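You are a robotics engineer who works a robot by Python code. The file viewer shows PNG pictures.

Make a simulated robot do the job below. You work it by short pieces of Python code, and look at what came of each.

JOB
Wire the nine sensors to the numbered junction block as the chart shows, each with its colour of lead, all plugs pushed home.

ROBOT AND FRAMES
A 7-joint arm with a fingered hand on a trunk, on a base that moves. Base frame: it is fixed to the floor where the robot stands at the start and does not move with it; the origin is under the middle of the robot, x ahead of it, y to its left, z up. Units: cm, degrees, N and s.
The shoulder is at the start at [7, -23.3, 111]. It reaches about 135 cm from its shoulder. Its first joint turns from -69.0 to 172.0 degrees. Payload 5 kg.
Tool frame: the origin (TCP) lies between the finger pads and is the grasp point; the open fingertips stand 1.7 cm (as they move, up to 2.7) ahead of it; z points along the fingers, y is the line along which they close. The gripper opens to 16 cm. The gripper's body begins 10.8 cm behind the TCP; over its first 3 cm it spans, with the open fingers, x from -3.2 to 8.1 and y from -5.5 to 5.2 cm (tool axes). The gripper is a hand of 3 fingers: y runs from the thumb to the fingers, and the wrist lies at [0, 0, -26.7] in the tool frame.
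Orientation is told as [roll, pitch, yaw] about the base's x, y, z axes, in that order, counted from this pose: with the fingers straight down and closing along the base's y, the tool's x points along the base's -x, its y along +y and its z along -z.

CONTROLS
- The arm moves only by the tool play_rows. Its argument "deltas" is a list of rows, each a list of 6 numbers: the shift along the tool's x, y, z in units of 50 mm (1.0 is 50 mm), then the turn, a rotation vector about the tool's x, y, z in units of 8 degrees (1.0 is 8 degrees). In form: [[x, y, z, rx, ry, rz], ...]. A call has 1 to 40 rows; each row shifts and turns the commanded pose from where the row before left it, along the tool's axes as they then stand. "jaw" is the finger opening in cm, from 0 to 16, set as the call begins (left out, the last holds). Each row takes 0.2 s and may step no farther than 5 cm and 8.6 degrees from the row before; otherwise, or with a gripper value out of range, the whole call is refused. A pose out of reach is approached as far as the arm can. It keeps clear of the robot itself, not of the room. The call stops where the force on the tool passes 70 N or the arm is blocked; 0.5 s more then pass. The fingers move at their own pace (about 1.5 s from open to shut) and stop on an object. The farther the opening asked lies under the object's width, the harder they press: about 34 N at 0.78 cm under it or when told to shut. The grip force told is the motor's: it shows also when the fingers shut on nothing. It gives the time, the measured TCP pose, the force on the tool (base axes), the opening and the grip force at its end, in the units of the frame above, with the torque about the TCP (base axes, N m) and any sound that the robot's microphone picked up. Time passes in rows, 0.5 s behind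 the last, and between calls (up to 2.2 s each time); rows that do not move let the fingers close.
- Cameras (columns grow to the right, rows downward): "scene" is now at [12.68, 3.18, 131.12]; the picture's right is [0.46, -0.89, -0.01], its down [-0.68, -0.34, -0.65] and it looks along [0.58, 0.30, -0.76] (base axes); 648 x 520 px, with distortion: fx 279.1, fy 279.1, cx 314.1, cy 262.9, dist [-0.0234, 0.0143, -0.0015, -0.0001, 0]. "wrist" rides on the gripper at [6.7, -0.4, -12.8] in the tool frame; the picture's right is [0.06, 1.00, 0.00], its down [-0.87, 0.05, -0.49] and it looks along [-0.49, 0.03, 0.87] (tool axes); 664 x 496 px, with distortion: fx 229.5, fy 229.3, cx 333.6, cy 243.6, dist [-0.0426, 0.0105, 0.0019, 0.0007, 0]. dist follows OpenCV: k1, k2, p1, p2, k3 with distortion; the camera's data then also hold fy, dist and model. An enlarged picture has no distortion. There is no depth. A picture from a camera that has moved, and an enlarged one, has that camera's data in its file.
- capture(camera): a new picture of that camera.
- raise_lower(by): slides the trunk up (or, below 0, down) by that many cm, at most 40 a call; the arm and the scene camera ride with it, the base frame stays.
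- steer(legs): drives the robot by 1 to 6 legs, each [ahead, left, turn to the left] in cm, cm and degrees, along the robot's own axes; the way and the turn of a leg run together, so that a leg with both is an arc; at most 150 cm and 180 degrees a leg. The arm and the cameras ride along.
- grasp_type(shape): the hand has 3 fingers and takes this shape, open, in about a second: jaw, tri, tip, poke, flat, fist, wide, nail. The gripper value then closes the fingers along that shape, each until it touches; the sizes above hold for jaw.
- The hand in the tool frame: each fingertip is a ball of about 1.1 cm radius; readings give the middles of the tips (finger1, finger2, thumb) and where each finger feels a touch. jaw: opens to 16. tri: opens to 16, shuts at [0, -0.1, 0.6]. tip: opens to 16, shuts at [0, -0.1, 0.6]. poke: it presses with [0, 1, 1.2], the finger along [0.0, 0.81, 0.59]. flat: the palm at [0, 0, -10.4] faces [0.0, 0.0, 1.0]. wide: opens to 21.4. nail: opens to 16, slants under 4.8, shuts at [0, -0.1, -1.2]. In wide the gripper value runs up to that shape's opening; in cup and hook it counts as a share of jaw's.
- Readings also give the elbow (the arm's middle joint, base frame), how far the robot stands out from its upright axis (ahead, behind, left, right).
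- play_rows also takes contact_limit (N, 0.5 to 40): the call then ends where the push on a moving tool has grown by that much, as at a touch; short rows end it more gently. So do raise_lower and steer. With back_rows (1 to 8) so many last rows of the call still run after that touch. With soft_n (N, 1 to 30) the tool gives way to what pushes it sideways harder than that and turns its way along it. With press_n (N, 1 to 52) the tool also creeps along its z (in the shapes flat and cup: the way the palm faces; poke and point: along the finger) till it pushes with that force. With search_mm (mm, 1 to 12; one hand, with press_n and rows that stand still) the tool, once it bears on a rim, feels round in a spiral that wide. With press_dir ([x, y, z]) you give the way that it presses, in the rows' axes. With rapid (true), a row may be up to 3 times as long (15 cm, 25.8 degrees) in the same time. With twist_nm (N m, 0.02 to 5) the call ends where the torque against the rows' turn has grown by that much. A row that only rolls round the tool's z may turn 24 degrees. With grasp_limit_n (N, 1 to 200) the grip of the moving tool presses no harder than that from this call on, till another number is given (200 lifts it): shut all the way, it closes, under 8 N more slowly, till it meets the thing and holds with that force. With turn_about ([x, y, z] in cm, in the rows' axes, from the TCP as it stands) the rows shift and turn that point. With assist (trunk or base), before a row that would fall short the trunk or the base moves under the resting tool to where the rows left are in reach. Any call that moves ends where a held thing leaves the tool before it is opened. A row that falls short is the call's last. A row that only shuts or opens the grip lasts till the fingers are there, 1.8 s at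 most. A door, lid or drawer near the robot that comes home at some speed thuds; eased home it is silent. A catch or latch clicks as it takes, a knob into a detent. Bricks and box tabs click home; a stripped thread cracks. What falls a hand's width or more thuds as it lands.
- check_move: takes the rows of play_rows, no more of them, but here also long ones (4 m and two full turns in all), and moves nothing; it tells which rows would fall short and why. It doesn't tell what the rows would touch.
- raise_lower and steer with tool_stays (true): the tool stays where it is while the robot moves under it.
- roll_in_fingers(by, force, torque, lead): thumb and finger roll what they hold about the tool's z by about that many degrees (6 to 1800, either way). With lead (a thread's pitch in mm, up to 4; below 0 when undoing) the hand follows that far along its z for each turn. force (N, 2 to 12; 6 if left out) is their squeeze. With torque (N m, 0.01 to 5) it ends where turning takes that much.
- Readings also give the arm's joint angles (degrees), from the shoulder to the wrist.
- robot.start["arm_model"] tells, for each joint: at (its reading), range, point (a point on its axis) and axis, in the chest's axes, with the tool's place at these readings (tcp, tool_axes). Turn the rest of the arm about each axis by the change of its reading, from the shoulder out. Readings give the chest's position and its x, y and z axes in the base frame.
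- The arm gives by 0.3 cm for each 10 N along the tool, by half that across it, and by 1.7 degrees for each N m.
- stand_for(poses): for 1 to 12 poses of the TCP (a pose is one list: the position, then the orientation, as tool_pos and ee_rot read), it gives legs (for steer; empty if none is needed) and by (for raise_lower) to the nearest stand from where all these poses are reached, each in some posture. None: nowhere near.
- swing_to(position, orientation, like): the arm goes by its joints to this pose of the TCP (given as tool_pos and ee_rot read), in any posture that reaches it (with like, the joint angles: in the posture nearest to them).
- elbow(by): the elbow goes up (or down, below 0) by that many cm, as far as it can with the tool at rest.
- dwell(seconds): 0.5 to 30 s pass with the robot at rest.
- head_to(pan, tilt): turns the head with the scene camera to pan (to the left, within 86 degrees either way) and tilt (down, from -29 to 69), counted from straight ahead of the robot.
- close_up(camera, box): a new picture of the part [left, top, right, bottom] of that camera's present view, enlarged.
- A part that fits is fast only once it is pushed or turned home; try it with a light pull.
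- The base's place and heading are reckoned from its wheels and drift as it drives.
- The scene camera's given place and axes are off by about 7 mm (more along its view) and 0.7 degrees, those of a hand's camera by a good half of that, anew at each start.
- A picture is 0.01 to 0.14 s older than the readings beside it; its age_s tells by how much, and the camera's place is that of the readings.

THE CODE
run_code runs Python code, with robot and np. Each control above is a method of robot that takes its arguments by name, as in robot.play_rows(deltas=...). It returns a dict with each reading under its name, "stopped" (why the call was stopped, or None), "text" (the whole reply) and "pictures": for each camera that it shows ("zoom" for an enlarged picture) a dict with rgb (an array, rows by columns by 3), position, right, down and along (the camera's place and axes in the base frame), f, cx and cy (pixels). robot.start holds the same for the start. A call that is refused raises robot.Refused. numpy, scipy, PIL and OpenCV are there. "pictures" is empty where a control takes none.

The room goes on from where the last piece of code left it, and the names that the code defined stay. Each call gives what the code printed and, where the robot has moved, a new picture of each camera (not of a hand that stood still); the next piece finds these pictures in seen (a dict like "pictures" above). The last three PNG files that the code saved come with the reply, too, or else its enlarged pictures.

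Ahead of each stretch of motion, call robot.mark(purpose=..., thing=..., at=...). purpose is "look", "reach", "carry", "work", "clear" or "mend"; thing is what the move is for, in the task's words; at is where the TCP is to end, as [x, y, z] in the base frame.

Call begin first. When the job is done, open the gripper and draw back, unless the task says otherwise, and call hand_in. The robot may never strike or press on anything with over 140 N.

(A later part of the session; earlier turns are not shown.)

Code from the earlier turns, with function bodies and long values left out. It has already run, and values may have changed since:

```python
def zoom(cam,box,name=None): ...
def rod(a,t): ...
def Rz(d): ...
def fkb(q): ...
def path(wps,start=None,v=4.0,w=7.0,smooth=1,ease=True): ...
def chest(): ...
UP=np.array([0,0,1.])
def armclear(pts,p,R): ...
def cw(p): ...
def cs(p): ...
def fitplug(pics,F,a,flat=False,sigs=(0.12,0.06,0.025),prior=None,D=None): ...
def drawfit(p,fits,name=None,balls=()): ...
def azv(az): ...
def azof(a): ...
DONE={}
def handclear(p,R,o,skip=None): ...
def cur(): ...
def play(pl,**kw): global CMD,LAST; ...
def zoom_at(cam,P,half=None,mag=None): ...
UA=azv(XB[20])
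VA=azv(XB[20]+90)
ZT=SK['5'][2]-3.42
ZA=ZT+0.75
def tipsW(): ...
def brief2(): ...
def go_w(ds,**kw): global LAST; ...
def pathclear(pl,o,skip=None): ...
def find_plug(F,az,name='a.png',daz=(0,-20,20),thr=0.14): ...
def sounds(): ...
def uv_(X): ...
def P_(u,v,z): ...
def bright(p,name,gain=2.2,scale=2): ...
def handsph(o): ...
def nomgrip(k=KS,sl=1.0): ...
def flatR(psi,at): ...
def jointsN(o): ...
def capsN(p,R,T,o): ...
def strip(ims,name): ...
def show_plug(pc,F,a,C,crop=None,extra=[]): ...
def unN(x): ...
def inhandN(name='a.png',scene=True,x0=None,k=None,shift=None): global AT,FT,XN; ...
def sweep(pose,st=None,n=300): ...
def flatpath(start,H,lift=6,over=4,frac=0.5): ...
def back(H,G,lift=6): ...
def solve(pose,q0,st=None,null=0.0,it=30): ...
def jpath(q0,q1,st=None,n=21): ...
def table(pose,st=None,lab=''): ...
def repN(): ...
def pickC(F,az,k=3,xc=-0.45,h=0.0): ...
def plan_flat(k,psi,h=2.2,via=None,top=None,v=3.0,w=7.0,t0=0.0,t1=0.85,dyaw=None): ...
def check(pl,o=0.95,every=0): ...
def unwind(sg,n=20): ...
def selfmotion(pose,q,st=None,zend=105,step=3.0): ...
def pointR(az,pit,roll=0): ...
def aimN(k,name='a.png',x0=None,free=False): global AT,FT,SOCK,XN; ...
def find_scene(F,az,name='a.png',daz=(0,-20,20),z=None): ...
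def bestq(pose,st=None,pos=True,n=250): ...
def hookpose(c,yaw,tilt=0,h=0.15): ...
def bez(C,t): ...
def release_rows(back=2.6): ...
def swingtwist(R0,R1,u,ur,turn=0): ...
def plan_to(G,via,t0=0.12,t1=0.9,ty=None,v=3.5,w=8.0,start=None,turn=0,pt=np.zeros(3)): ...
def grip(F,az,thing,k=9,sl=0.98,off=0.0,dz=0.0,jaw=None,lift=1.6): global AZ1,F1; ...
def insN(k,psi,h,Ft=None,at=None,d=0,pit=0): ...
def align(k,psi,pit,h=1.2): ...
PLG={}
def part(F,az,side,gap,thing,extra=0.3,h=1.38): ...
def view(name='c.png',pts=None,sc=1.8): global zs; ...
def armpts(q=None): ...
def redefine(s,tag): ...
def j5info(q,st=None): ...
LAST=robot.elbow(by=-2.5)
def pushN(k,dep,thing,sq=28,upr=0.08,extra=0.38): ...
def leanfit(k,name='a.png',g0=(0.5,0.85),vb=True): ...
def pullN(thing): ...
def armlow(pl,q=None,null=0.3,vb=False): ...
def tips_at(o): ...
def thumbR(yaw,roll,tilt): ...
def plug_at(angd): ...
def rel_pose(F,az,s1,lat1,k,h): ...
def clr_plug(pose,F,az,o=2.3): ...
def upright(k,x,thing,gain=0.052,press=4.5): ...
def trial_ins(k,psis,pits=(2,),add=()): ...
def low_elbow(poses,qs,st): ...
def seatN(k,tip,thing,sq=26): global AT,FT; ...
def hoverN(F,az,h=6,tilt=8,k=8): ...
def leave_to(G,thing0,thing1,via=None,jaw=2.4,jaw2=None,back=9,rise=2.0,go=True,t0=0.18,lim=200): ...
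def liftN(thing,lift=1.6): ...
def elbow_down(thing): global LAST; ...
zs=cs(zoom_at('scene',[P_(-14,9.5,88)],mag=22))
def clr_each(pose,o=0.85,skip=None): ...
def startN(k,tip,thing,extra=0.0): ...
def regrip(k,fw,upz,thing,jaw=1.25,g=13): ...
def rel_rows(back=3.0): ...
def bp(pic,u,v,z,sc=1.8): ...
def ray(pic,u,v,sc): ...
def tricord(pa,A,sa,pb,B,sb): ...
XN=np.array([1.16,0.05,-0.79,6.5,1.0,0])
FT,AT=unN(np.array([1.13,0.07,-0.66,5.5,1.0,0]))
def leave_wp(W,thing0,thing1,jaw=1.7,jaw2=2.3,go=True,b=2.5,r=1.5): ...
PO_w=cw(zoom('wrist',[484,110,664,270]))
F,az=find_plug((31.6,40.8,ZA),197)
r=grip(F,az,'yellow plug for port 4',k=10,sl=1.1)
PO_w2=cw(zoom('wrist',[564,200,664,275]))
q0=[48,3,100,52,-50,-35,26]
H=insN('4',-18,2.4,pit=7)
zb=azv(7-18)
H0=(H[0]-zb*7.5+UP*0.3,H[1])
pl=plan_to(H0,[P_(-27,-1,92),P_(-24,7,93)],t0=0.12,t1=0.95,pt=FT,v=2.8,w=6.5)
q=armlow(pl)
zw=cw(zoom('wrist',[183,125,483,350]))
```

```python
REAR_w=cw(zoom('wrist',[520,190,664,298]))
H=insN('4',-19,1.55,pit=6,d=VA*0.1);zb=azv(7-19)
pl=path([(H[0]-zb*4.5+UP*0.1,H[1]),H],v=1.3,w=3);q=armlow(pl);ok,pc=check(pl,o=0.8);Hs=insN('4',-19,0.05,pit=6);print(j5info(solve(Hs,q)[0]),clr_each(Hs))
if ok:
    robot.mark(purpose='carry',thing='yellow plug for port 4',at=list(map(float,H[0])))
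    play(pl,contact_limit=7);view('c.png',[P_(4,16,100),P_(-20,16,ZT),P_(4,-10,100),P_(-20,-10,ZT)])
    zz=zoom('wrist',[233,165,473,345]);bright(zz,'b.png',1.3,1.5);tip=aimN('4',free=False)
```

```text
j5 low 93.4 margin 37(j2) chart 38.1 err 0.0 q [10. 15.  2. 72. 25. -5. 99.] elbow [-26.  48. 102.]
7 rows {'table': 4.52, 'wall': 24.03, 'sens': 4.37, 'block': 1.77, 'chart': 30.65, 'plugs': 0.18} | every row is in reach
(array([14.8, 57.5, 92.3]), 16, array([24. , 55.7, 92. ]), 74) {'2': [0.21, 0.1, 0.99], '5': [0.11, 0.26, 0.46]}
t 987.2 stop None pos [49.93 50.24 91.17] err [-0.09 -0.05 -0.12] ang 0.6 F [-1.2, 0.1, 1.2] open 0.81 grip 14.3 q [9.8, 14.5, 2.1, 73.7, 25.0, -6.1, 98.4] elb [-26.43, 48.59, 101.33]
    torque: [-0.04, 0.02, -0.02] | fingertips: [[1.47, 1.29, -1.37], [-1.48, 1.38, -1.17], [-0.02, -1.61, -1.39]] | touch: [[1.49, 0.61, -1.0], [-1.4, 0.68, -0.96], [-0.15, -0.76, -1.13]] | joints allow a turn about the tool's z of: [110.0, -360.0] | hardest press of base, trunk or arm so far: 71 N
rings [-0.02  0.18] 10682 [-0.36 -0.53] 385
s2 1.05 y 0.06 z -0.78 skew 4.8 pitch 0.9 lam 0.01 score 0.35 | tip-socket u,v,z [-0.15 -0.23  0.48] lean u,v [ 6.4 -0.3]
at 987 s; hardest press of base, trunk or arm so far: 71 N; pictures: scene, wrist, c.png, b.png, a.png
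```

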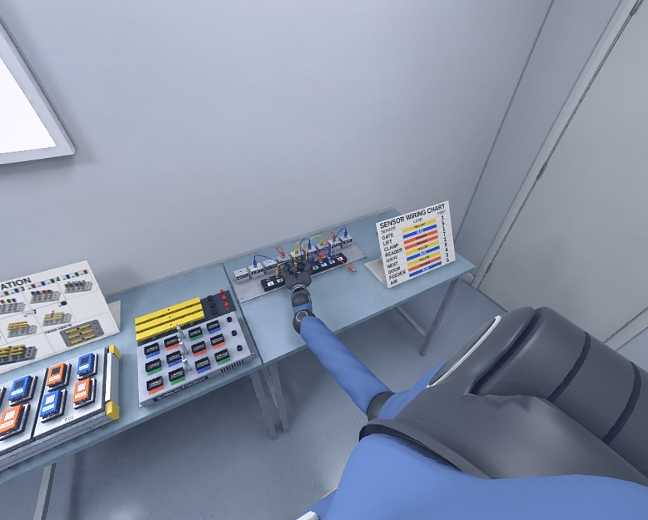

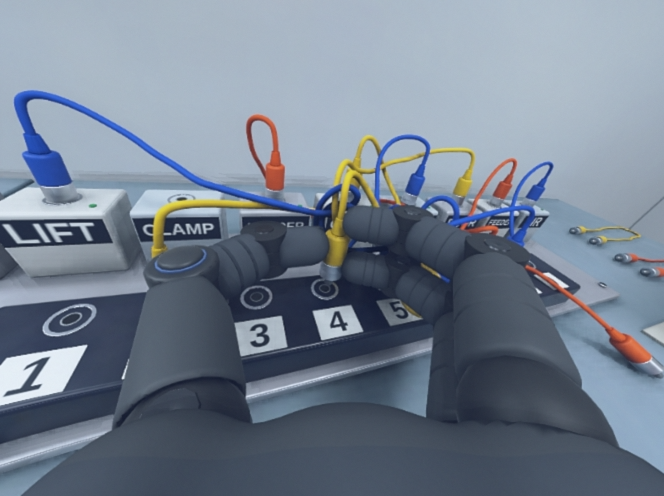

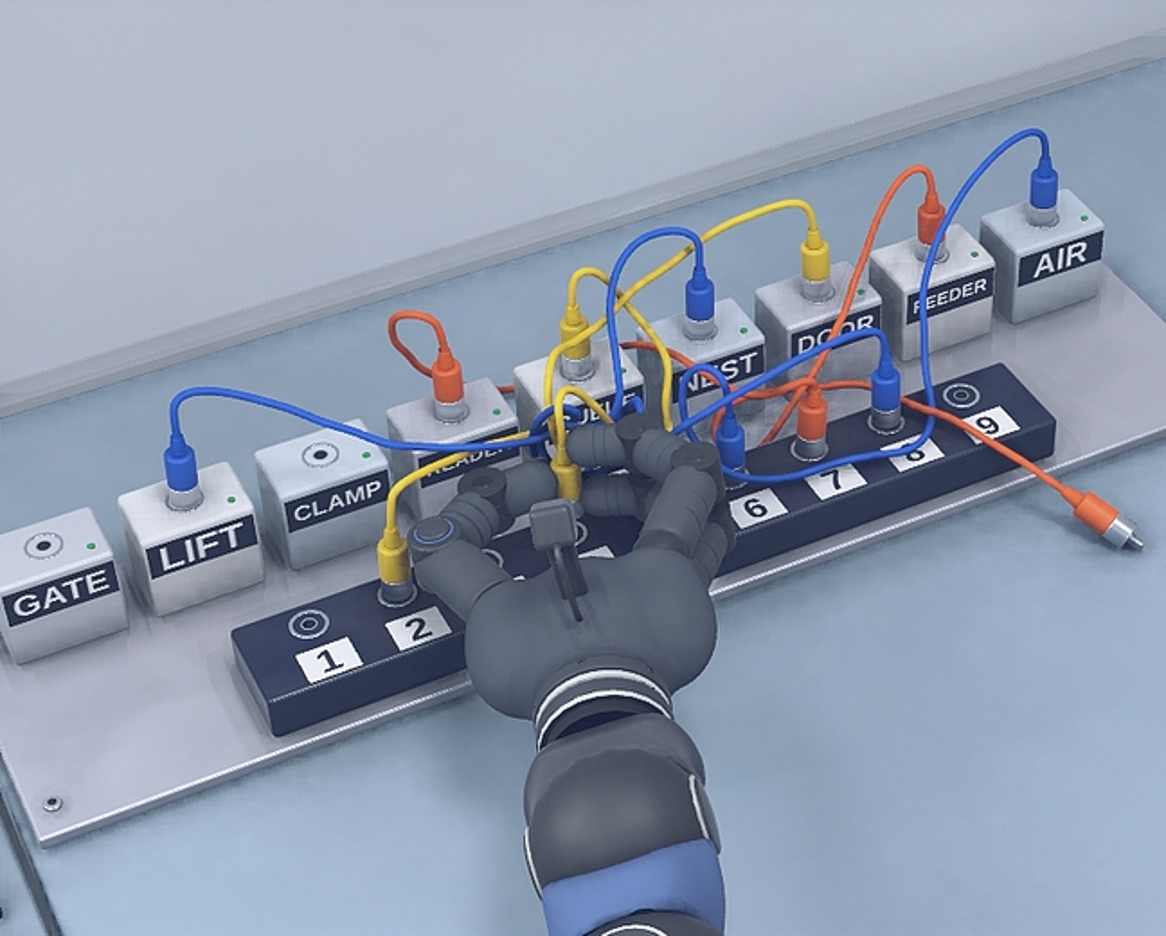

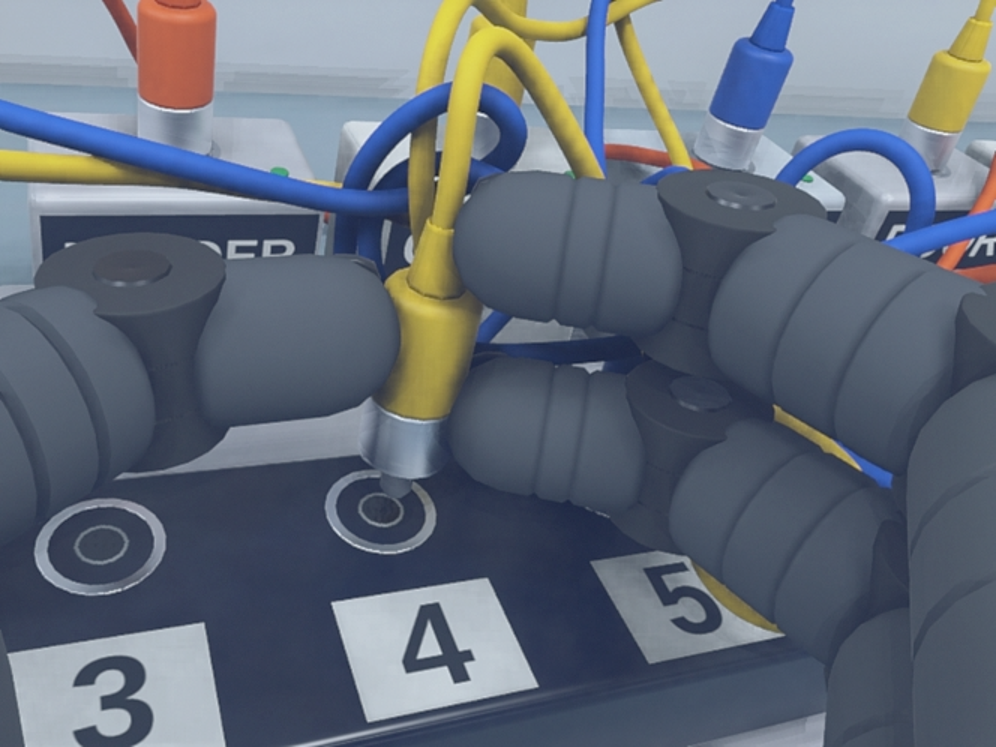

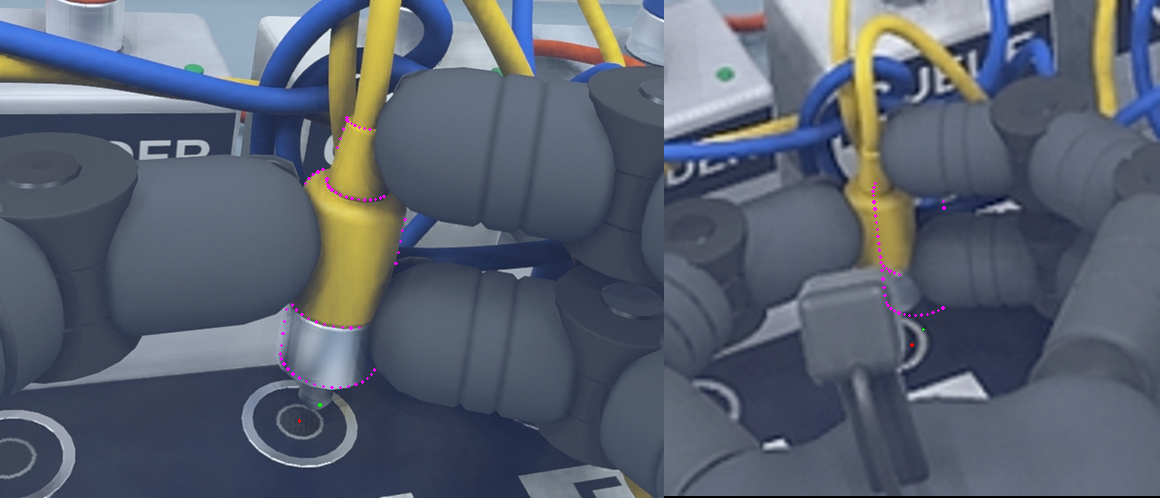

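```python
XN=np.array([1.07,0.04,-0.78,6.3,1.2,0]);FT,AT=unN(XN);p,R=cur();tip=p+R@(FT+AT*0.95)-SOCK;print(tip@UA,tip@VA,tip[2],np.degrees([-R@AT@UA,-R@AT@VA]))
r=seatN('4',tip,'yellow plug into port 4',sq=26);print(r,DONE)
```

```text
-0.13371487019221331 -0.12288615925352031 0.49578398640828425 [ 6.2  -1.82]
started: depth 0.25 [-1.69, 0.03, 6.9] None [[1.35, 0.27, -0.84], [-1.53, 0.57, -1.04], [-0.04, -0.73, -1.13]] ['hardest press of base, trunk or arm so far: 71 N']
ring [ 0.07 -0.02 -0.01] 8682 in hand [ 1.02  0.02 -0.48  4.03  6.31  0.  ]
lean 11.5 2.7 gap 0.65
moved [-0.43  0.11 -0.1 ] [0.6, 0.4, 4.1] 0.5 ['hardest press of base, trunk or arm so far: 71 N'] [[1.21, 0.28, -0.7], [-1.51, 0.45, -0.76], [-0.27, -0.72, -0.76]]
score 0.326 lean away 4.7 left 2.6 gap 0.63 dl -0.01
score 0.326 lean away 4.8 left 2.7 gap 0.62 dl -0.01
score 0.324 lean away 4.7 left 2.7 gap 0.62 dl -0.01
ring [-0.02  0.08 -0.01] 5414 in hand [ 0.95 -0.04 -0.52  3.72 -0.31  0.  ]
False {'READER': 'o', '7': 'o', 'QUEUE': 'y', '2': 'y', '6': 'b', 'FEEDER': 'o', 'AIR': 'b', 'LIFT': 'b', '5': 'b', 'DOOR': 'y', 'NEST': 'b', '8': 'b'}
at 991 s; hardest press of base, trunk or arm so far: 71 N; pictures: scene, wrist, a.png
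```

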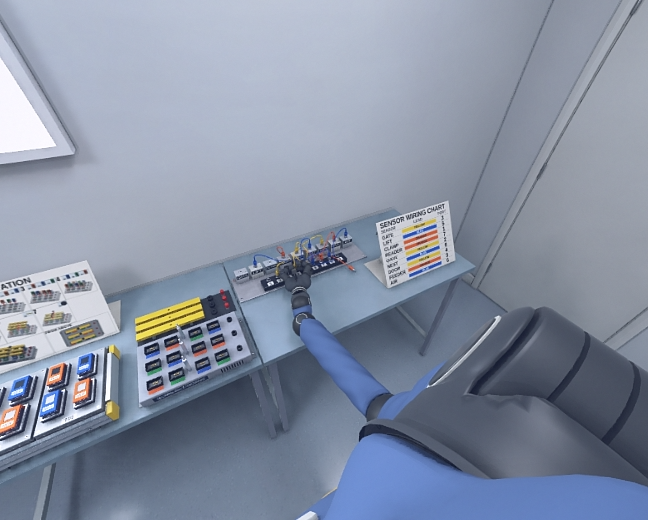

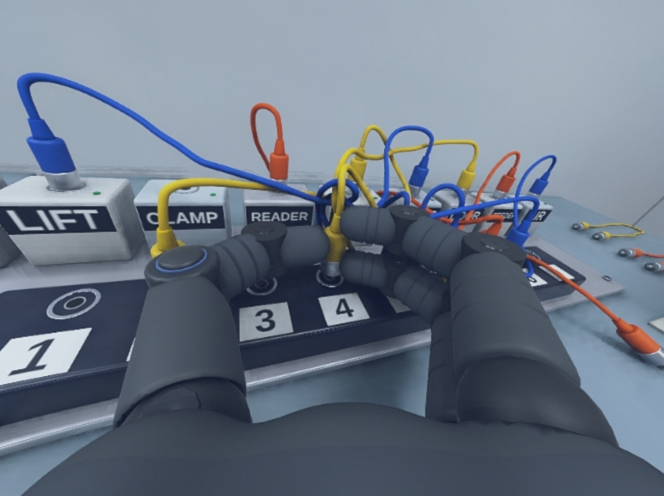

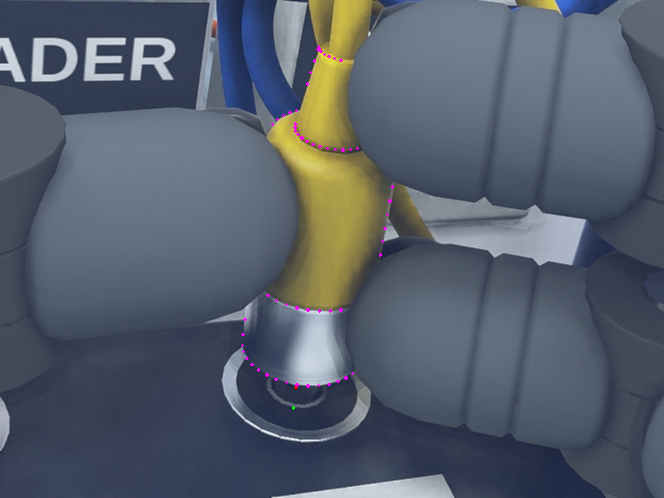

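```python
FT,AT=unN(np.array([0.98,-0.02,-0.52,3.2,0,0]));thing='yellow plug into port 4'
r=pushN('4',0.33,thing,sq=24,extra=0.42,upr=0.2);print(r,LAST['torque'],LAST['opening'])
```

```text
pushed: depth 0.88 [2.98, 2.51, 11.79] None ['heard: snap', 'hardest press of base, trunk or arm so far: 71 N'] [[1.15, 0.27, -0.56], [-1.19, 0.52, -0.51], [-0.33, -0.83, -0.58]]
pull [2.34, 1.9, -1.69] rose -0.02 None ['hardest press of base, trunk or arm so far: 71 N']
False [0.07, -0.09, -0.01] 0.29
at 994 s; hardest press of base, trunk or arm so far: 71 N; pictures: scene, wrist, b.png
```

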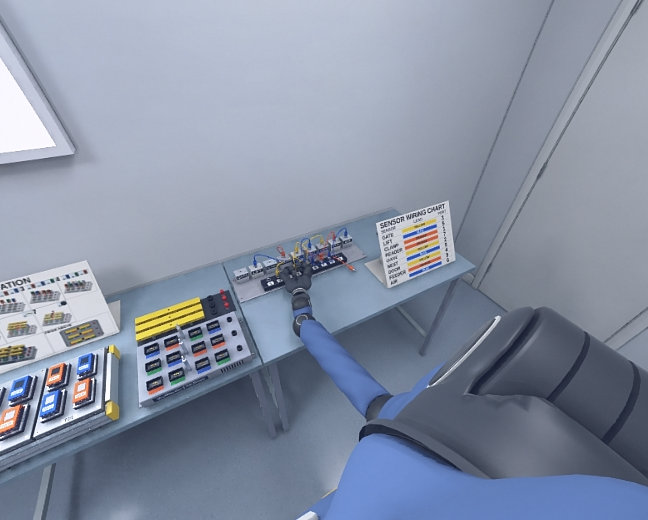

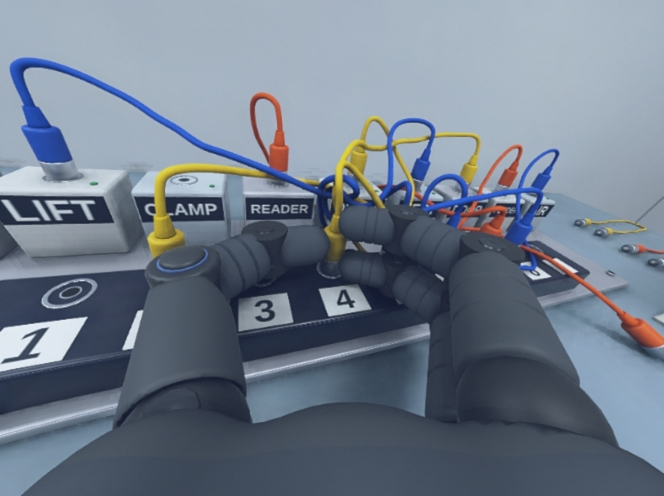

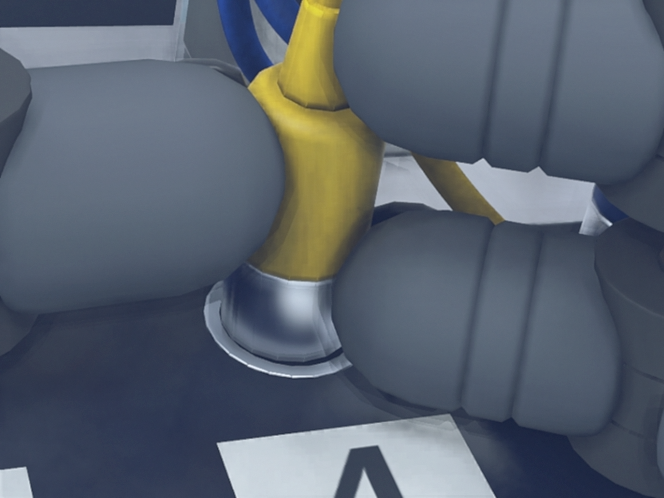

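```python
robot.mark(purpose='work',thing='light pull on '+thing,at=list(map(float,cur()[0]+UP*0.05)))
z0=cur()[0][2];go_w([UP*0.1,0*UP,0*UP]);f=LAST.get('mean force',LAST['ft_force']);print(f,cur()[0][2]-z0,sounds())
zz=zoom('wrist',[283,215,393,298]);bright(zz,'b.png',1.2,1.0)
if f[2]<-1.8: DONE['4']='y'
COL='o';zo=cs(zoom_at('scene',[P_(-12,-15,90),P_(-23,-24,ZT)]));PO_w3=cw(zoom('wrist',[544,255,664,375]))
o=fitplug([zo,PO_w2,PO_w],P_(-18.8,-20.2,84.8),(P_(-18.8,-20.2,84.8)-P_(-15.4,-18.3,86.5))/4.25,flat=False,sigs=(0.4,0.2,0.1,0.05));print(o,uv_(o[0]),azof(o[1]),np.degrees(np.arcsin(o[1][2])))
drawfit(zo,[o[:2]],'a.png');drawfit(PO_w,[o[:2]],'c.png')
```

```text
[3.09, 1.37, -3.77] 0.008475795494575777 ['hardest press of base, trunk or arm so far: 71 N']
(array([41.42, 23.3 , 84.8 ]), array([-0.67, -0.62, -0.4 ]), np.float64(0.6357200741767883)) [-19.1 -21.4] -137.04859730364353 -23.542501199615433
at 995 s; hardest press of base, trunk or arm so far: 71 N; pictures: scene, wrist, b.png, a.png, c.png
```

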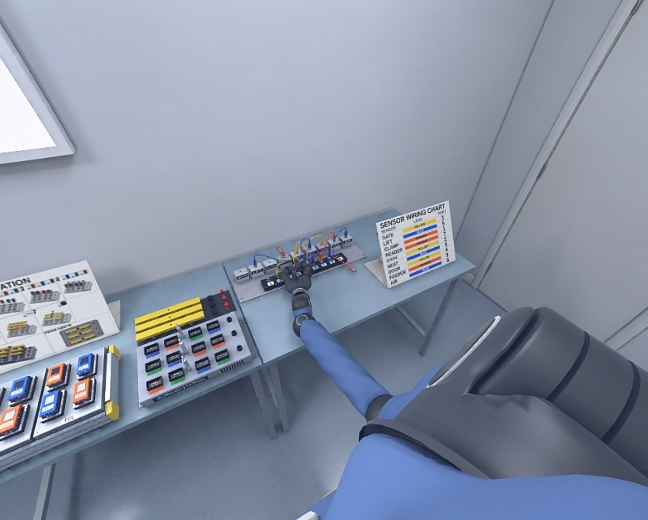

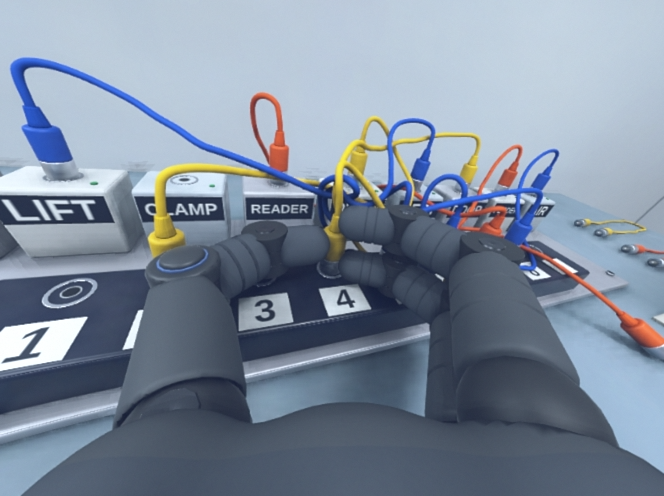

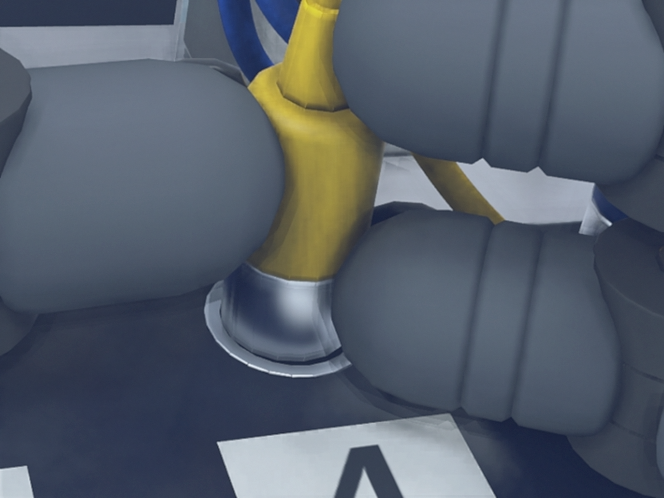

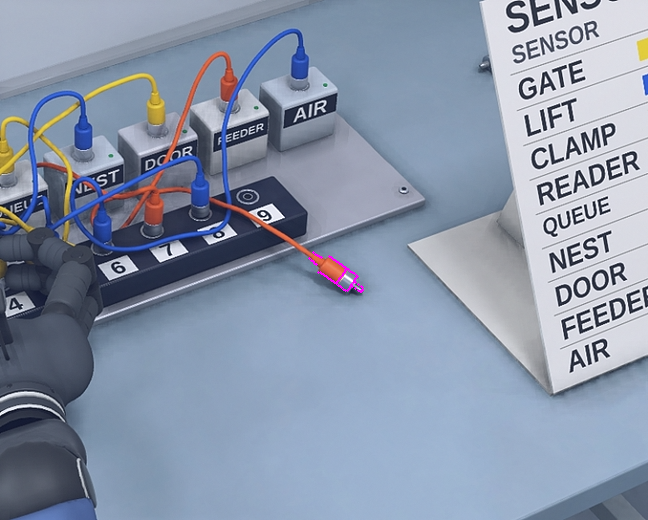

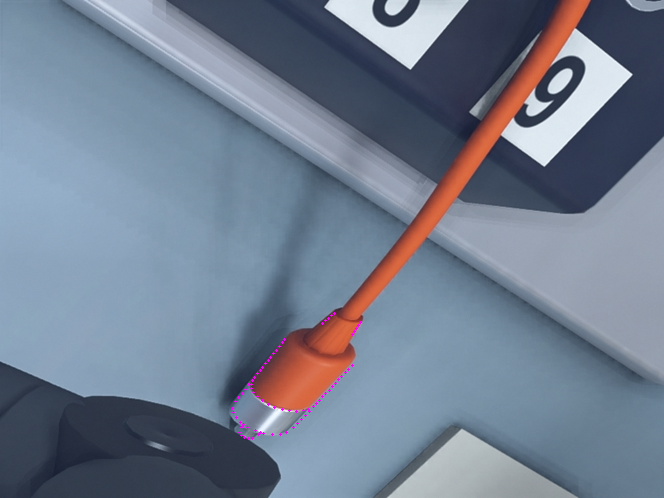

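```python
Fo,ao=o[0].copy(),o[1].copy();PLG['oF2']=(Fo,azof(ao))
FTn,ATn=unN(np.array([1.15,0.03,-0.76,6.3,0.5,0]))
q8=[23,24,51,42,-59,0.5,68]
for psi in (8,10,12,14,16):
  for pit in (4,7,10):
    H=insN('9',psi,0.05,FTn,ATn,pit=pit);q,e=solve(H,q8);hc=handclear(*H,0.8);cp,ca=chest();pts=fkb(q[None])[2][0]@ca.T+cp
    print(psi,pit,clr_each(H),'chart',hc['chart'],armclear(pts,*H)[0],j5info(q)[0],q.round(0))
```

```text
8 4 {'8': [-0.3, -0.45, 0.6]} chart 2.19 [54.2, 11.8, 7.2, 7.1] [17.9 18.9 92.5] [ 23.  23.  54.  40. -51.   3.  66.]
8 7 {'8': [-0.42, -0.61, 0.45]} chart 2.4 [54.5, 12.3, 7.4, 7.2] [18.1 19.1 93.7] [ 23.  23.  54.  43. -50.  -1.  68.]
8 10 {'8': [-0.54, -0.78, 0.31]} chart 2.6 [54.8, 12.7, 7.6, 7.4] [18.5 19.4 94.9] [ 23.  22.  53.  46. -49.  -5.  70.]
10 4 {'8': [-0.15, -0.3, 0.72]} chart 1.32 [53.4, 11.2, 6.3, 6.3] [18.3 17.7 92.7] [ 24.  25.  53.  37. -53.   4.  65.]
10 7 {'8': [-0.28, -0.46, 0.56]} chart 1.54 [53.8, 11.7, 6.5, 6.4] [18.5 17.9 93.9] [ 23.  24.  53.  41. -52.  -0.  68.]
10 10 {'8': [-0.41, -0.63, 0.41]} chart 1.77 [54.1, 12.1, 6.8, 6.6] [18.8 18.2 95. ] [ 23.  24.  52.  43. -51.  -4.  70.]
12 4 {'8': [-0.01, -0.15, 0.83]} chart 0.45 [52.6, 10.6, 5.4, 5.4] [18.7 16.4 92.8] [ 25.  27.  52.  34. -55.   5.  65.]
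12 7 {'8': [-0.14, -0.31, 0.67]} chart 0.69 [53.1, 11.1, 5.7, 5.6] [18.9 16.8 94. ] [ 24.  26.  52.  38. -54.   1.  67.]
12 10 {'8': [-0.27, -0.48, 0.52]} chart 0.94 [53.4, 11.6, 5.9, 5.8] [19.2 17.  95.2] [ 24.  26.  51.  41. -53.  -3.  69.]
14 4 {'8': [0.13, -0.0, 0.95]} chart -0.43 [51.8, 10.2, 4.6, 4.5] [19.2 15.2 93.1] [ 26.  29.  50.  30. -57.   6.  63.]
14 7 {'8': [-0.0, -0.17, 0.79]} chart -0.17 [52.3, 10.7, 4.8, 4.7] [19.4 15.6 94.2] [ 25.  28.  51.  34. -56.   2.  66.]
14 10 {'8': [-0.14, -0.33, 0.64]} chart 0.12 [52.7, 11.1, 5.1, 5.0] [19.6 15.9 95.4] [ 24.  27.  50.  38. -55.  -2.  68.]
16 4 {'8': [0.28, 0.15, 1.07]} chart -1.31 [51.0, 9.9, 3.7, 3.7] [19.8 14.  93.4] [ 27.  32.  48.  24. -59.   8.  62.]
16 7 {'8': [0.14, -0.02, 0.91]} chart -1.01 [51.6, 10.3, 4.0, 3.9] [19.9 14.4 94.4] [ 26.  30.  49.  30. -58.   3.  65.]
16 10 {'8': [0.0, -0.18, 0.75]} chart -0.68 [52.0, 10.7, 4.3, 4.1] [20.1 14.7 95.6] [ 25.  29.  49.  34. -56.  -1.  67.]
at 995 s; hardest press of base, trunk or arm so far: 71 N; pictures: none, as the robot has not moved
```

```python
def pickT(F,a,rho,h=0,k=10,sl=1.08,zt=-0.92):
    e=-np.array(a,float);e/=np.linalg.norm(e);z=-UP-(-UP@e)*e;z/=np.linalg.norm(z);z=rod(e,np.radians(rho))@z
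    R=np.stack([e,np.cross(z,e),z],1)@Rz(-k);Ft,at=nomgrip(k,sl);Ft[2]=zt
    return np.array(F,float)-R@Ft-R[:,2]*h,R
qv=[23,8.5,39,83,-27,-103,67]
for rho in (-20,-15,-10,10,15):
    G=pickT(Fo,ao,rho);q,e=solve(G,qv,null=0.3);cp,ca=chest();pts=fkb(q[None])[2][0]@ca.T+cp
    print(rho,G[0].round(1),(-G[1][:,2]).round(2),handclear(*G,2.3),armclear(pts,*G)[0],q.round(0),round(e,2))
```

```text
-20 [43.4 24.8 84.9] [-0.51 -0.01  0.86] {'table': -0.55, 'wall': 30.66, 'sens': 10.91, 'block': 0.84, 'chart': 4.42, 'plugs': 8.44} [56.1, 18.3, 12.8, 9.4] [ 19.  21.  43.  67. -36. -63.  51.] 0.0
-15 [43.3 24.9 84.9] [-0.46 -0.07  0.89] {'table': -0.15, 'wall': 30.44, 'sens': 10.69, 'block': 0.64, 'chart': 3.78, 'plugs': 8.41} [55.3, 16.8, 11.0, 8.2] [ 23.  20.  49.  64. -39. -69.  47.] 0.0
-10 [43.3 25.  84.9] [-0.41 -0.14  0.9 ] {'table': 0.25, 'wall': 30.24, 'sens': 10.49, 'block': 0.47, 'chart': 2.99, 'plugs': 8.38} [54.4, 15.4, 9.1, 6.9] [ 27.  20.  54.  60. -40. -74.  42.] 0.0
10 [43.  25.2 84.9] [-0.17 -0.4   0.9 ] {'table': 0.23, 'wall': 28.92, 'sens': 9.18, 'block': -0.02, 'chart': -3.96, 'plugs': 8.23} [49.7, 9.5, 2.2, 0.4] [ 39.  28.  62.  37. -39. -87.  32.] 0.0
15 [43.  25.2 84.9] [-0.11 -0.45  0.89] {'table': -0.06, 'wall': 28.55, 'sens': 8.8, 'block': -0.14, 'chart': -4.12, 'plugs': 8.2} [48.7, 8.4, 0.9, 0.2] [ 42.  32.  61.  28. -35. -88.  28.] 0.0
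at 995 s; hardest press of base, trunk or arm so far: 71 N; pictures: none, as the robot has not moved
```

```python
G=pickT(Fo,ao,-11,h=4.0);RELUP=False
rl,zb=rel_rows();print([clr_each(x,o=1.5,skip='4') for x in rl])
Rm=rod(azv(97-10),np.radians(28))@flatR(7-10,AT)
W=[(P_(-20,-2,94),Rm),(G[0]+UP*2.5-UA*1.0+VA*4,G[1]),G]
leave_wp(W,'yellow plug in port 4','orange plug for port 9',jaw=1.5,go=False,b=3,r=0.8)
```

```text
[{'2': [0.63, 0.53, 1.38], '5': [0.86, 0.95, 1.12]}, {'2': [0.59, 0.56, 1.48], '5': [0.86, 1.02, 1.06]}, {'2': [0.74, 0.64, 1.51], '5': [1.06, 1.14, 1.31]}, {'2': [1.37, 1.18, 1.85]}, {}]
j5 low 92.2 margin 20(j5) chart 7.2 err 0.0 q [ 15.  49.   6.  62. -62. -32. 107.] elbow [-17.  22. 120.]
19 rows {'table': 2.86, 'wall': 24.54, 'sens': 4.79, 'block': 0.08, 'chart': 1.73, 'plugs': 0.36} | every row is in reach
after release {'table': 3.77, 'wall': 27.28, 'sens': 7.55, 'block': 1.32, 'chart': 1.73, 'plugs': 1.85}
at 995 s; hardest press of base, trunk or arm so far: 71 N; pictures: scene, wrist
```

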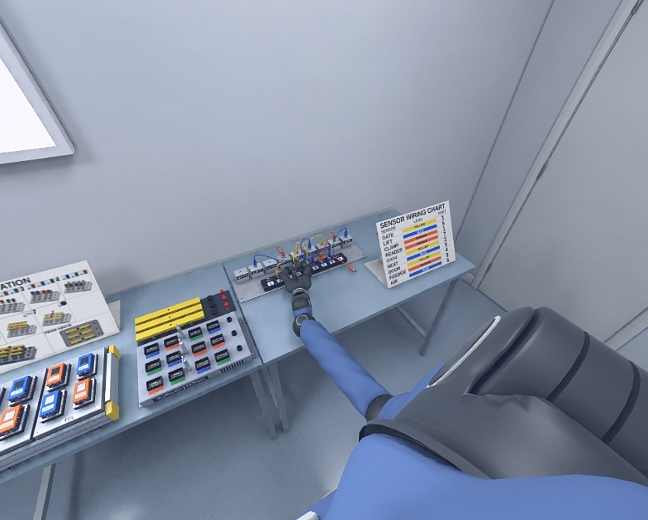

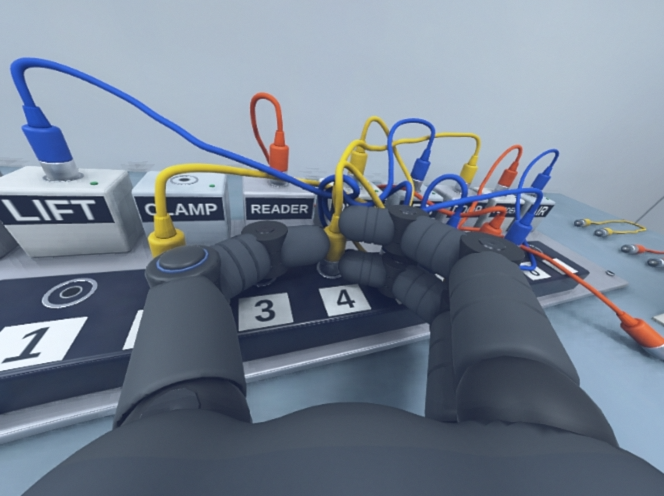

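```python
G0=pickT(Fo,ao,-13,h=0);G=(G0[0]+UP*3.6+VA*0.5,G0[1])
for psi,pt_,v_ in ((-20,35,-2),(-25,50,-4),(-30,50,-8),(-20,65,-6),(-35,45,-10),(-30,70,-8)):
    Rm=rod(azv(97+psi),np.radians(pt_))@flatR(7+psi,AT)
    W=[(P_(-20,v_,93),Rm),(G[0]+UP*1.5+VA*3,G[1]),G];pl=path([(rl[-1][0]-zb*3+UP*0.8,rl[-1][1])]+W,v=3.5,w=7.5,start=rl[-1])
    print(psi,pt_,len(pl),pathclear(pl,2.3));armlow(rl+pl[1:]);armlow(rl+pl[1:],null=0)
```

```text
-20 35 17 {'table': 3.61, 'wall': 27.28, 'sens': 7.55, 'block': 1.32, 'chart': 3.19, 'plugs': 1.85}
j5 low 92.2 margin 21(j5) chart 8.3 err 0.0 q [ 18.  39.  22.  62. -62. -48.  93.] elbow [-16.  29. 115.]
j5 low 92.2 margin 21(j5) chart 8.3 err 0.0 q [ 18.  40.  21.  62. -62. -47.  94.] elbow [-16.  28. 115.]
-25 50 19 {'table': 3.61, 'wall': 27.28, 'sens': 7.55, 'block': 1.32, 'chart': 3.19, 'plugs': 1.85}
j5 low 92.2 margin 27(j5) chart 8.3 err 0.0 q [ 23.  25.  45.  63. -56. -68.  67.] elbow [-14.  40. 110.]
j5 low 92.2 margin 27(j5) chart 8.3 err 0.0 q [ 23.  26.  44.  63. -56. -68.  67.] elbow [-14.  40. 110.]
-30 50 20 {'table': 3.61, 'wall': 27.28, 'sens': 7.55, 'block': 1.32, 'chart': 3.19, 'plugs': 1.85}
j5 low 92.2 margin 29(j5) chart 8.3 err 0.0 q [ 24.  24.  46.  64. -54. -69.  64.] elbow [-13.  41. 110.]
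j5 low 92.2 margin 29(j5) chart 8.3 err 0.0 q [ 24.  24.  46.  64. -54. -69.  64.] elbow [-14.  41. 110.]
-20 65 20 {'table': 3.61, 'wall': 27.28, 'sens': 7.55, 'block': 1.32, 'chart': 3.19, 'plugs': 1.85}
j5 low 92.2 margin 30(j5) chart 8.3 err 0.0 q [ 24.  23.  47.  64. -53. -71.  61.] elbow [-13.  42. 109.]
j5 low 92.2 margin 30(j5) chart 8.3 err 0.0 q [ 24.  24.  47.  64. -53. -70.  62.] elbow [-13.  42. 110.]
-35 45 20 {'table': 3.61, 'wall': 27.28, 'sens': 7.55, 'block': 1.32, 'chart': 3.19, 'plugs': 1.85}
j5 low 92.2 margin 28(j5) chart 8.3 err 0.0 q [ 23.  25.  45.  64. -56. -68.  66.] elbow [-14.  40. 110.]
j5 low 92.2 margin 28(j5) chart 8.3 err 0.0 q [ 23.  25.  45.  64. -56. -68.  66.] elbow [-14.  40. 110.]
-30 70 22 {'table': 3.61, 'wall': 27.28, 'sens': 7.55, 'block': 1.32, 'chart': 3.19, 'plugs': 1.85}
j5 low 92.2 margin 27(j6) chart 8.3 err 0.0 q [ 26.  20.  52.  66. -44. -75.  49.] elbow [-13.  46. 109.]
j5 low 92.2 margin 27(j6) chart 8.3 err 0.0 q [ 26.  19.  53.  66. -43. -75.  48.] elbow [-13.  46. 109.]
at 995 s; hardest press of base, trunk or arm so far: 71 N; pictures: none, as the robot has not moved
```

```python
Rm=rod(azv(97-22),np.radians(55))@flatR(7-22,AT)
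W=[(P_(-20,-5,93),Rm),(G[0]+UP*1.5+VA*3,G[1]),G]
r=leave_wp(W,'yellow plug in port 4','orange plug for port 9',jaw=1.5,b=3,r=0.8);print(r)
COL='o';view('c.png')
pw=cw(zoom_at('wrist',[Fo+ao*2,Fo-ao*5],mag=4.5));zo=cs(zoom_at('scene',[P_(-12,-15,90),P_(-23,-24,ZT)]))
o=fitplug([pw,PO_w2,PO_w],Fo,ao,flat=False,sigs=(0.2,0.1,0.05,0.03));print(o,uv_(o[0]),azof(o[1]),np.degrees(np.arcsin(o[1][2])))
drawfit(pw,[o[:2]],'a.png',balls=[(t,1.1) for t in tipsW()])
```

```text
j5 low 92.2 margin 27(j5) chart 8.3 err 0.0 q [ 23.  25.  45.  64. -56. -68.  66.] elbow [-14.  40. 110.]
22 rows {'table': 2.86, 'wall': 24.54, 'sens': 4.79, 'block': 0.08, 'chart': 3.19, 'plugs': 0.36} | every row is in reach
after release {'table': 3.61, 'wall': 27.28, 'sens': 7.55, 'block': 1.32, 'chart': 3.19, 'plugs': 1.85}
t 997.0 stop None pos [46.31 50.96 91.02] err [-0.16 -0.08  0.26] ang 0.1 F [0.0, -0.1, -0.9] open 1.58 grip 0.0 q [6.2, 13.2, 2.7, 78.5, 25.7, -6.6, 97.0] elb [-30.25, 48.57, 100.57]
    torque: [0.03, 0.02, -0.01] | fingertips: [[1.48, 1.77, -1.21], [-1.45, 1.75, -1.18], [0.03, -2.07, -1.28]] | joints allow a turn about the tool's z of: [100.0, -360.0] | hardest press of base, trunk or arm so far: 71 N
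t 1001.1 stop None pos [43.32 25.28 88.5 ] err [ 0.08 -0.13  0.03] ang 0.5 F [-0.6, 0.7, 0.3] open 2.12 grip 0.1 q [23.4, 25.1, 45.3, 64.6, -57.6, -68.7, 67.7] elb [-13.76, 40.28, 109.64]
    torque: [0.04, -0.03, 0.03] | fingertips: [[1.56, 2.16, -1.19], [-1.51, 2.15, -1.2], [-0.01, -2.33, -1.26]] | joints allow a turn about the tool's z of: [310.0, -310.0] | hardest press of base, trunk or arm so far: 71 N
True
(array([41.37, 23.53, 84.93]), array([-0.7 , -0.6 , -0.39]), np.float64(0.5580233335494995)) [-19.2 -21.1] -139.3383328523336 -22.896895146747298
at 1001 s; hardest press of base, trunk or arm so far: 71 N; pictures: scene, wrist, c.png, a.png
```

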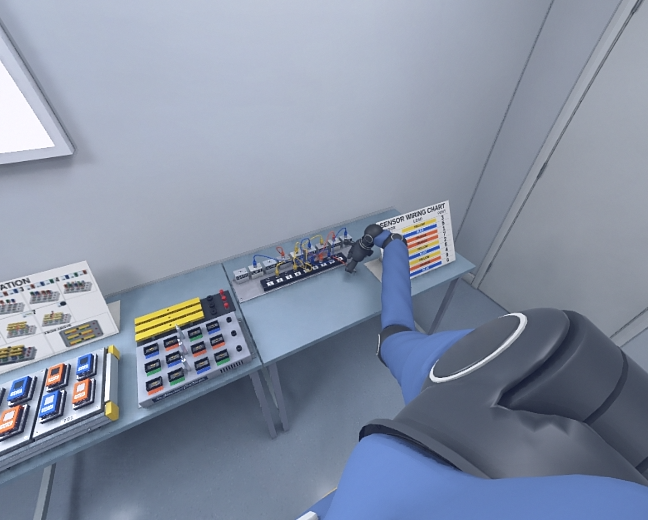

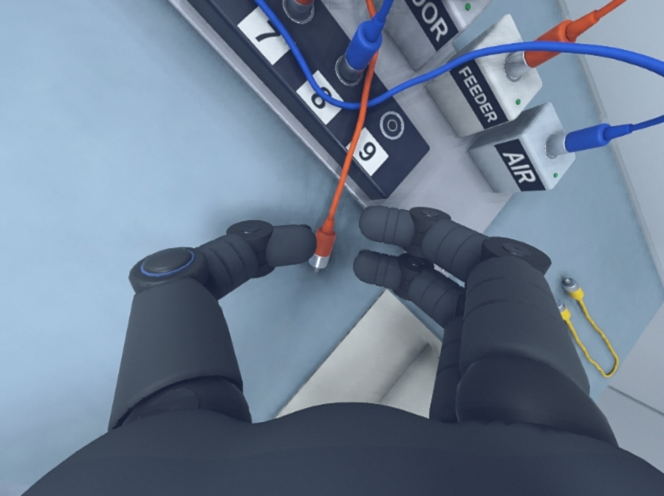

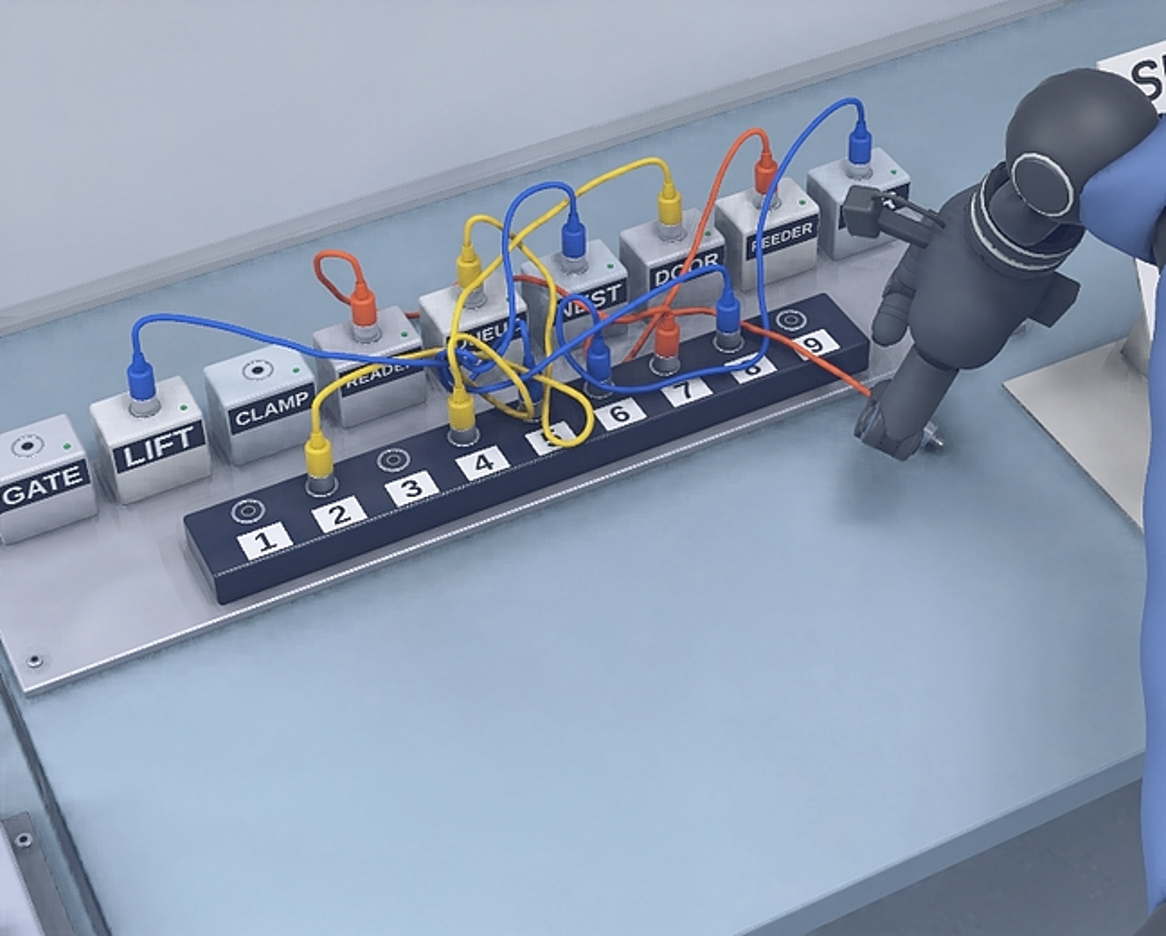

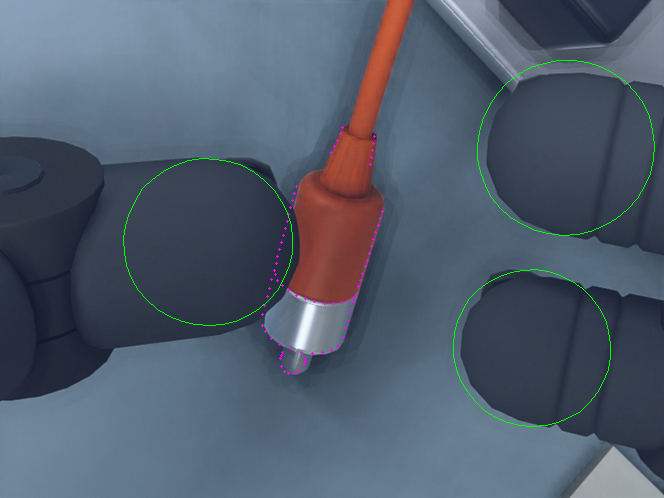

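```python
o=fitplug([pw],o[0],o[1],flat=False,sigs=(0.1,0.05,0.03),prior=lambda F_,a_:2*(F_[2]-84.72)**2+3*(a_[2]+0.39)**2);print(o,azof(o[1]))
Fo,ao=o[0].copy(),o[1].copy()
G=pickT(Fo,ao,-11,sl=1.08,zt=-0.92);print(handclear(*G,2.3))
pl=path([(G[0]-G[1][:,2]*1.6,G[1])],v=1.3,w=5,ease=False);pl+=path([G],start=pl[-1],v=0.7,ease=False)[1:]
print(pathclear(pl,2.3))
robot.mark(purpose='reach',thing='orange plug for port 9',at=list(map(float,G[0])))
play(pl,contact_limit=6)
def fit3(F,a,name='a.png',zp=84.72,w=2):
    pw=cw(zoom_at('wrist',[F+a*2,F-a*5],mag=4.5));o=fitplug([pw],F,a,flat=False,sigs=(0.15,0.08,0.04),prior=lambda F_,a_:w*(F_[2]-zp)**2+3*(a_[2]-a[2])**2)
    drawfit(pw,[o[:2]],name,balls=[(t,1.1) for t in tipsW()]);p,R=cur();Ft=R.T@(o[0]-p);e=-R.T@o[1];cc=Ft+e*(-Ft[0]/e[0]);T=np.array(LAST['fingertips'])
    print('score %.2f s2 %.2f y %.2f z %.2f skew %.1f pitch %.1f'%(o[2],(T[1]-Ft)@e,cc[1],cc[2],np.degrees(np.arctan2(e[1],e[0])),np.degrees(np.arctan2(e[2],e[0]))));return o[0],o[1]
Fo,ao=fit3(Fo,ao);zo=cs(zoom_at('scene',[Fo+ao*3,Fo-ao*6]));drawfit(zo,[(Fo,ao)],'b.png')
```

```text
(array([41.4 , 23.43, 84.73]), array([-0.7 , -0.61, -0.37]), np.float64(0.22022922678760973)) -139.09278673992753
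{'table': 0.06, 'wall': 30.25, 'sens': 10.5, 'block': 0.41, 'chart': 3.89, 'plugs': 8.33}
{'table': 0.06, 'wall': 30.25, 'sens': 10.5, 'block': 0.41, 'chart': 2.99, 'plugs': 8.03}
t 1003.2 stop None pos [43.27 25.   84.99] err [-0.04 -0.01  0.27] ang 0.2 F [0.5, 0.1, -0.6] open 2.12 grip 0.1 q [22.7, 26.2, 41.8, 60.7, -52.0, -66.8, 66.3] elb [-13.98, 39.36, 109.98]
    torque: [-0.01, 0.0, -0.01] | fingertips: [[1.56, 2.16, -1.19], [-1.51, 2.15, -1.2], [-0.01, -2.33, -1.26]] | joints allow a turn about the tool's z of: [300.0, -310.0] | hardest press of base, trunk or arm so far: 71 N
score 0.31 s2 1.33 y 0.22 z -0.63 skew 10.0 pitch 0.6
at 1003 s; hardest press of base, trunk or arm so far: 71 N; pictures: scene, wrist, a.png, b.png
```

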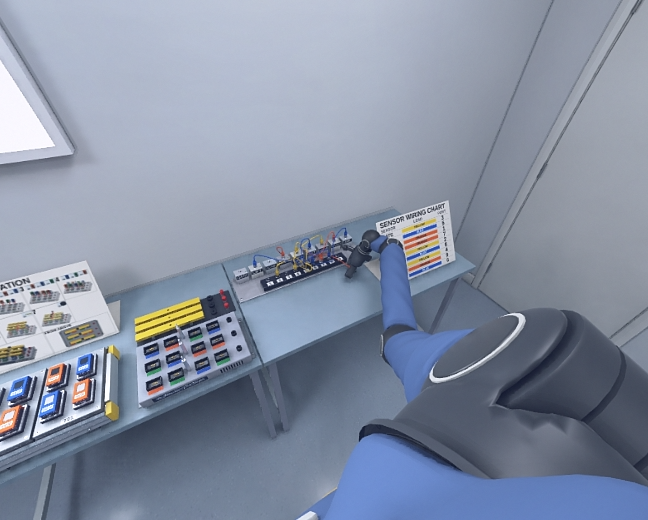

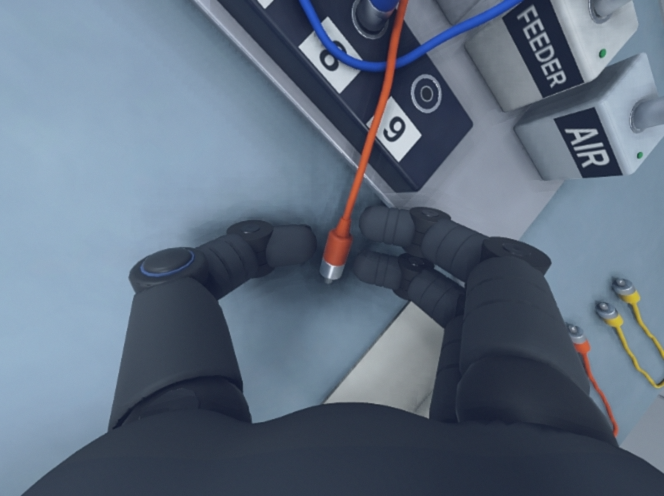

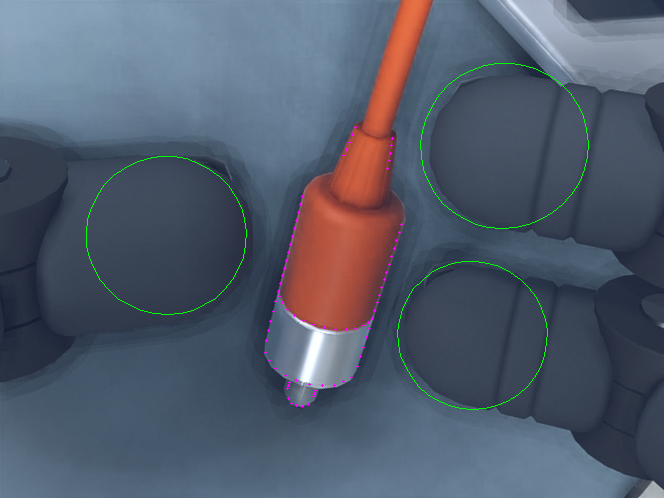

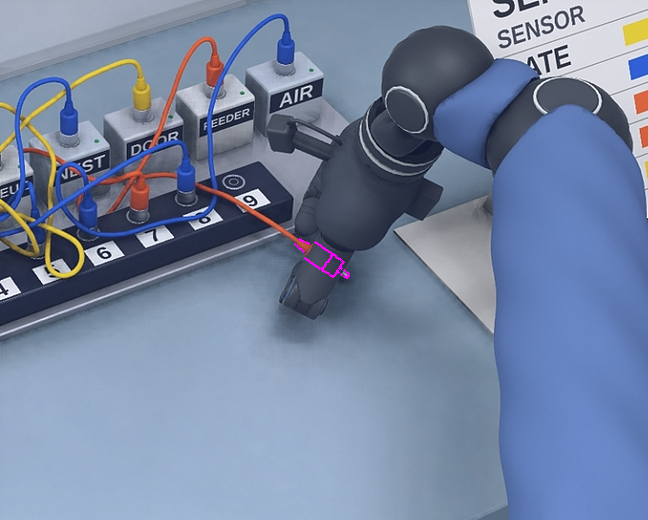

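```python
p,R=cur();d=R@np.array([-0.03,0.15,0.32])
go_w([d*0.6,d*0.4,0*UP],contact_limit=4);brief2();Fo,ao=fit3(Fo,ao,'b.png')
p,R=cur();e=-R.T@ao;Ft=R.T@(Fo-p);zc=(Ft+e*(-Ft[0]/e[0]))[2]
if zc<-0.8:
    go_w([0*UP]*2,jaw=0,grasp_limit_n=6);brief2();Fo,ao=fit3(Fo,ao,'a.png',w=0.5)
```

```text
t 1003.9 None h [2.75 1.73 1.21] p [43.57 24.8  84.63] F [-0.3, -0.2, 1.8] op 2.17 0.1 tips [[1.56, 2.16, -1.19], [-1.51, 2.15, -1.2], [-0.01, -2.33, -1.26]] touch [None, None, [-0.72, -2.54, -0.3]]
score 0.30 s2 1.22 y 0.01 z -1.01 skew 10.0 pitch 0.8
t 1005.0 None h [2.55 1.52 1.4 ] p [43.5  24.83 84.58] F [0.07, 0.27, 1.29] op 1.01 6.4 tips [[1.51, 1.43, -1.23], [-1.57, 1.46, -1.22], [0.03, -1.81, -1.37]] touch [[1.53, 0.51, -1.16], [-1.43, 0.63, -1.24], [-0.12, -0.74, -1.3]]
score 0.26 s2 0.97 y -0.02 z -1.06 skew 6.6 pitch 0.5
at 1005 s; hardest press of base, trunk or arm so far: 71 N; pictures: scene, wrist, b.png, a.png
```

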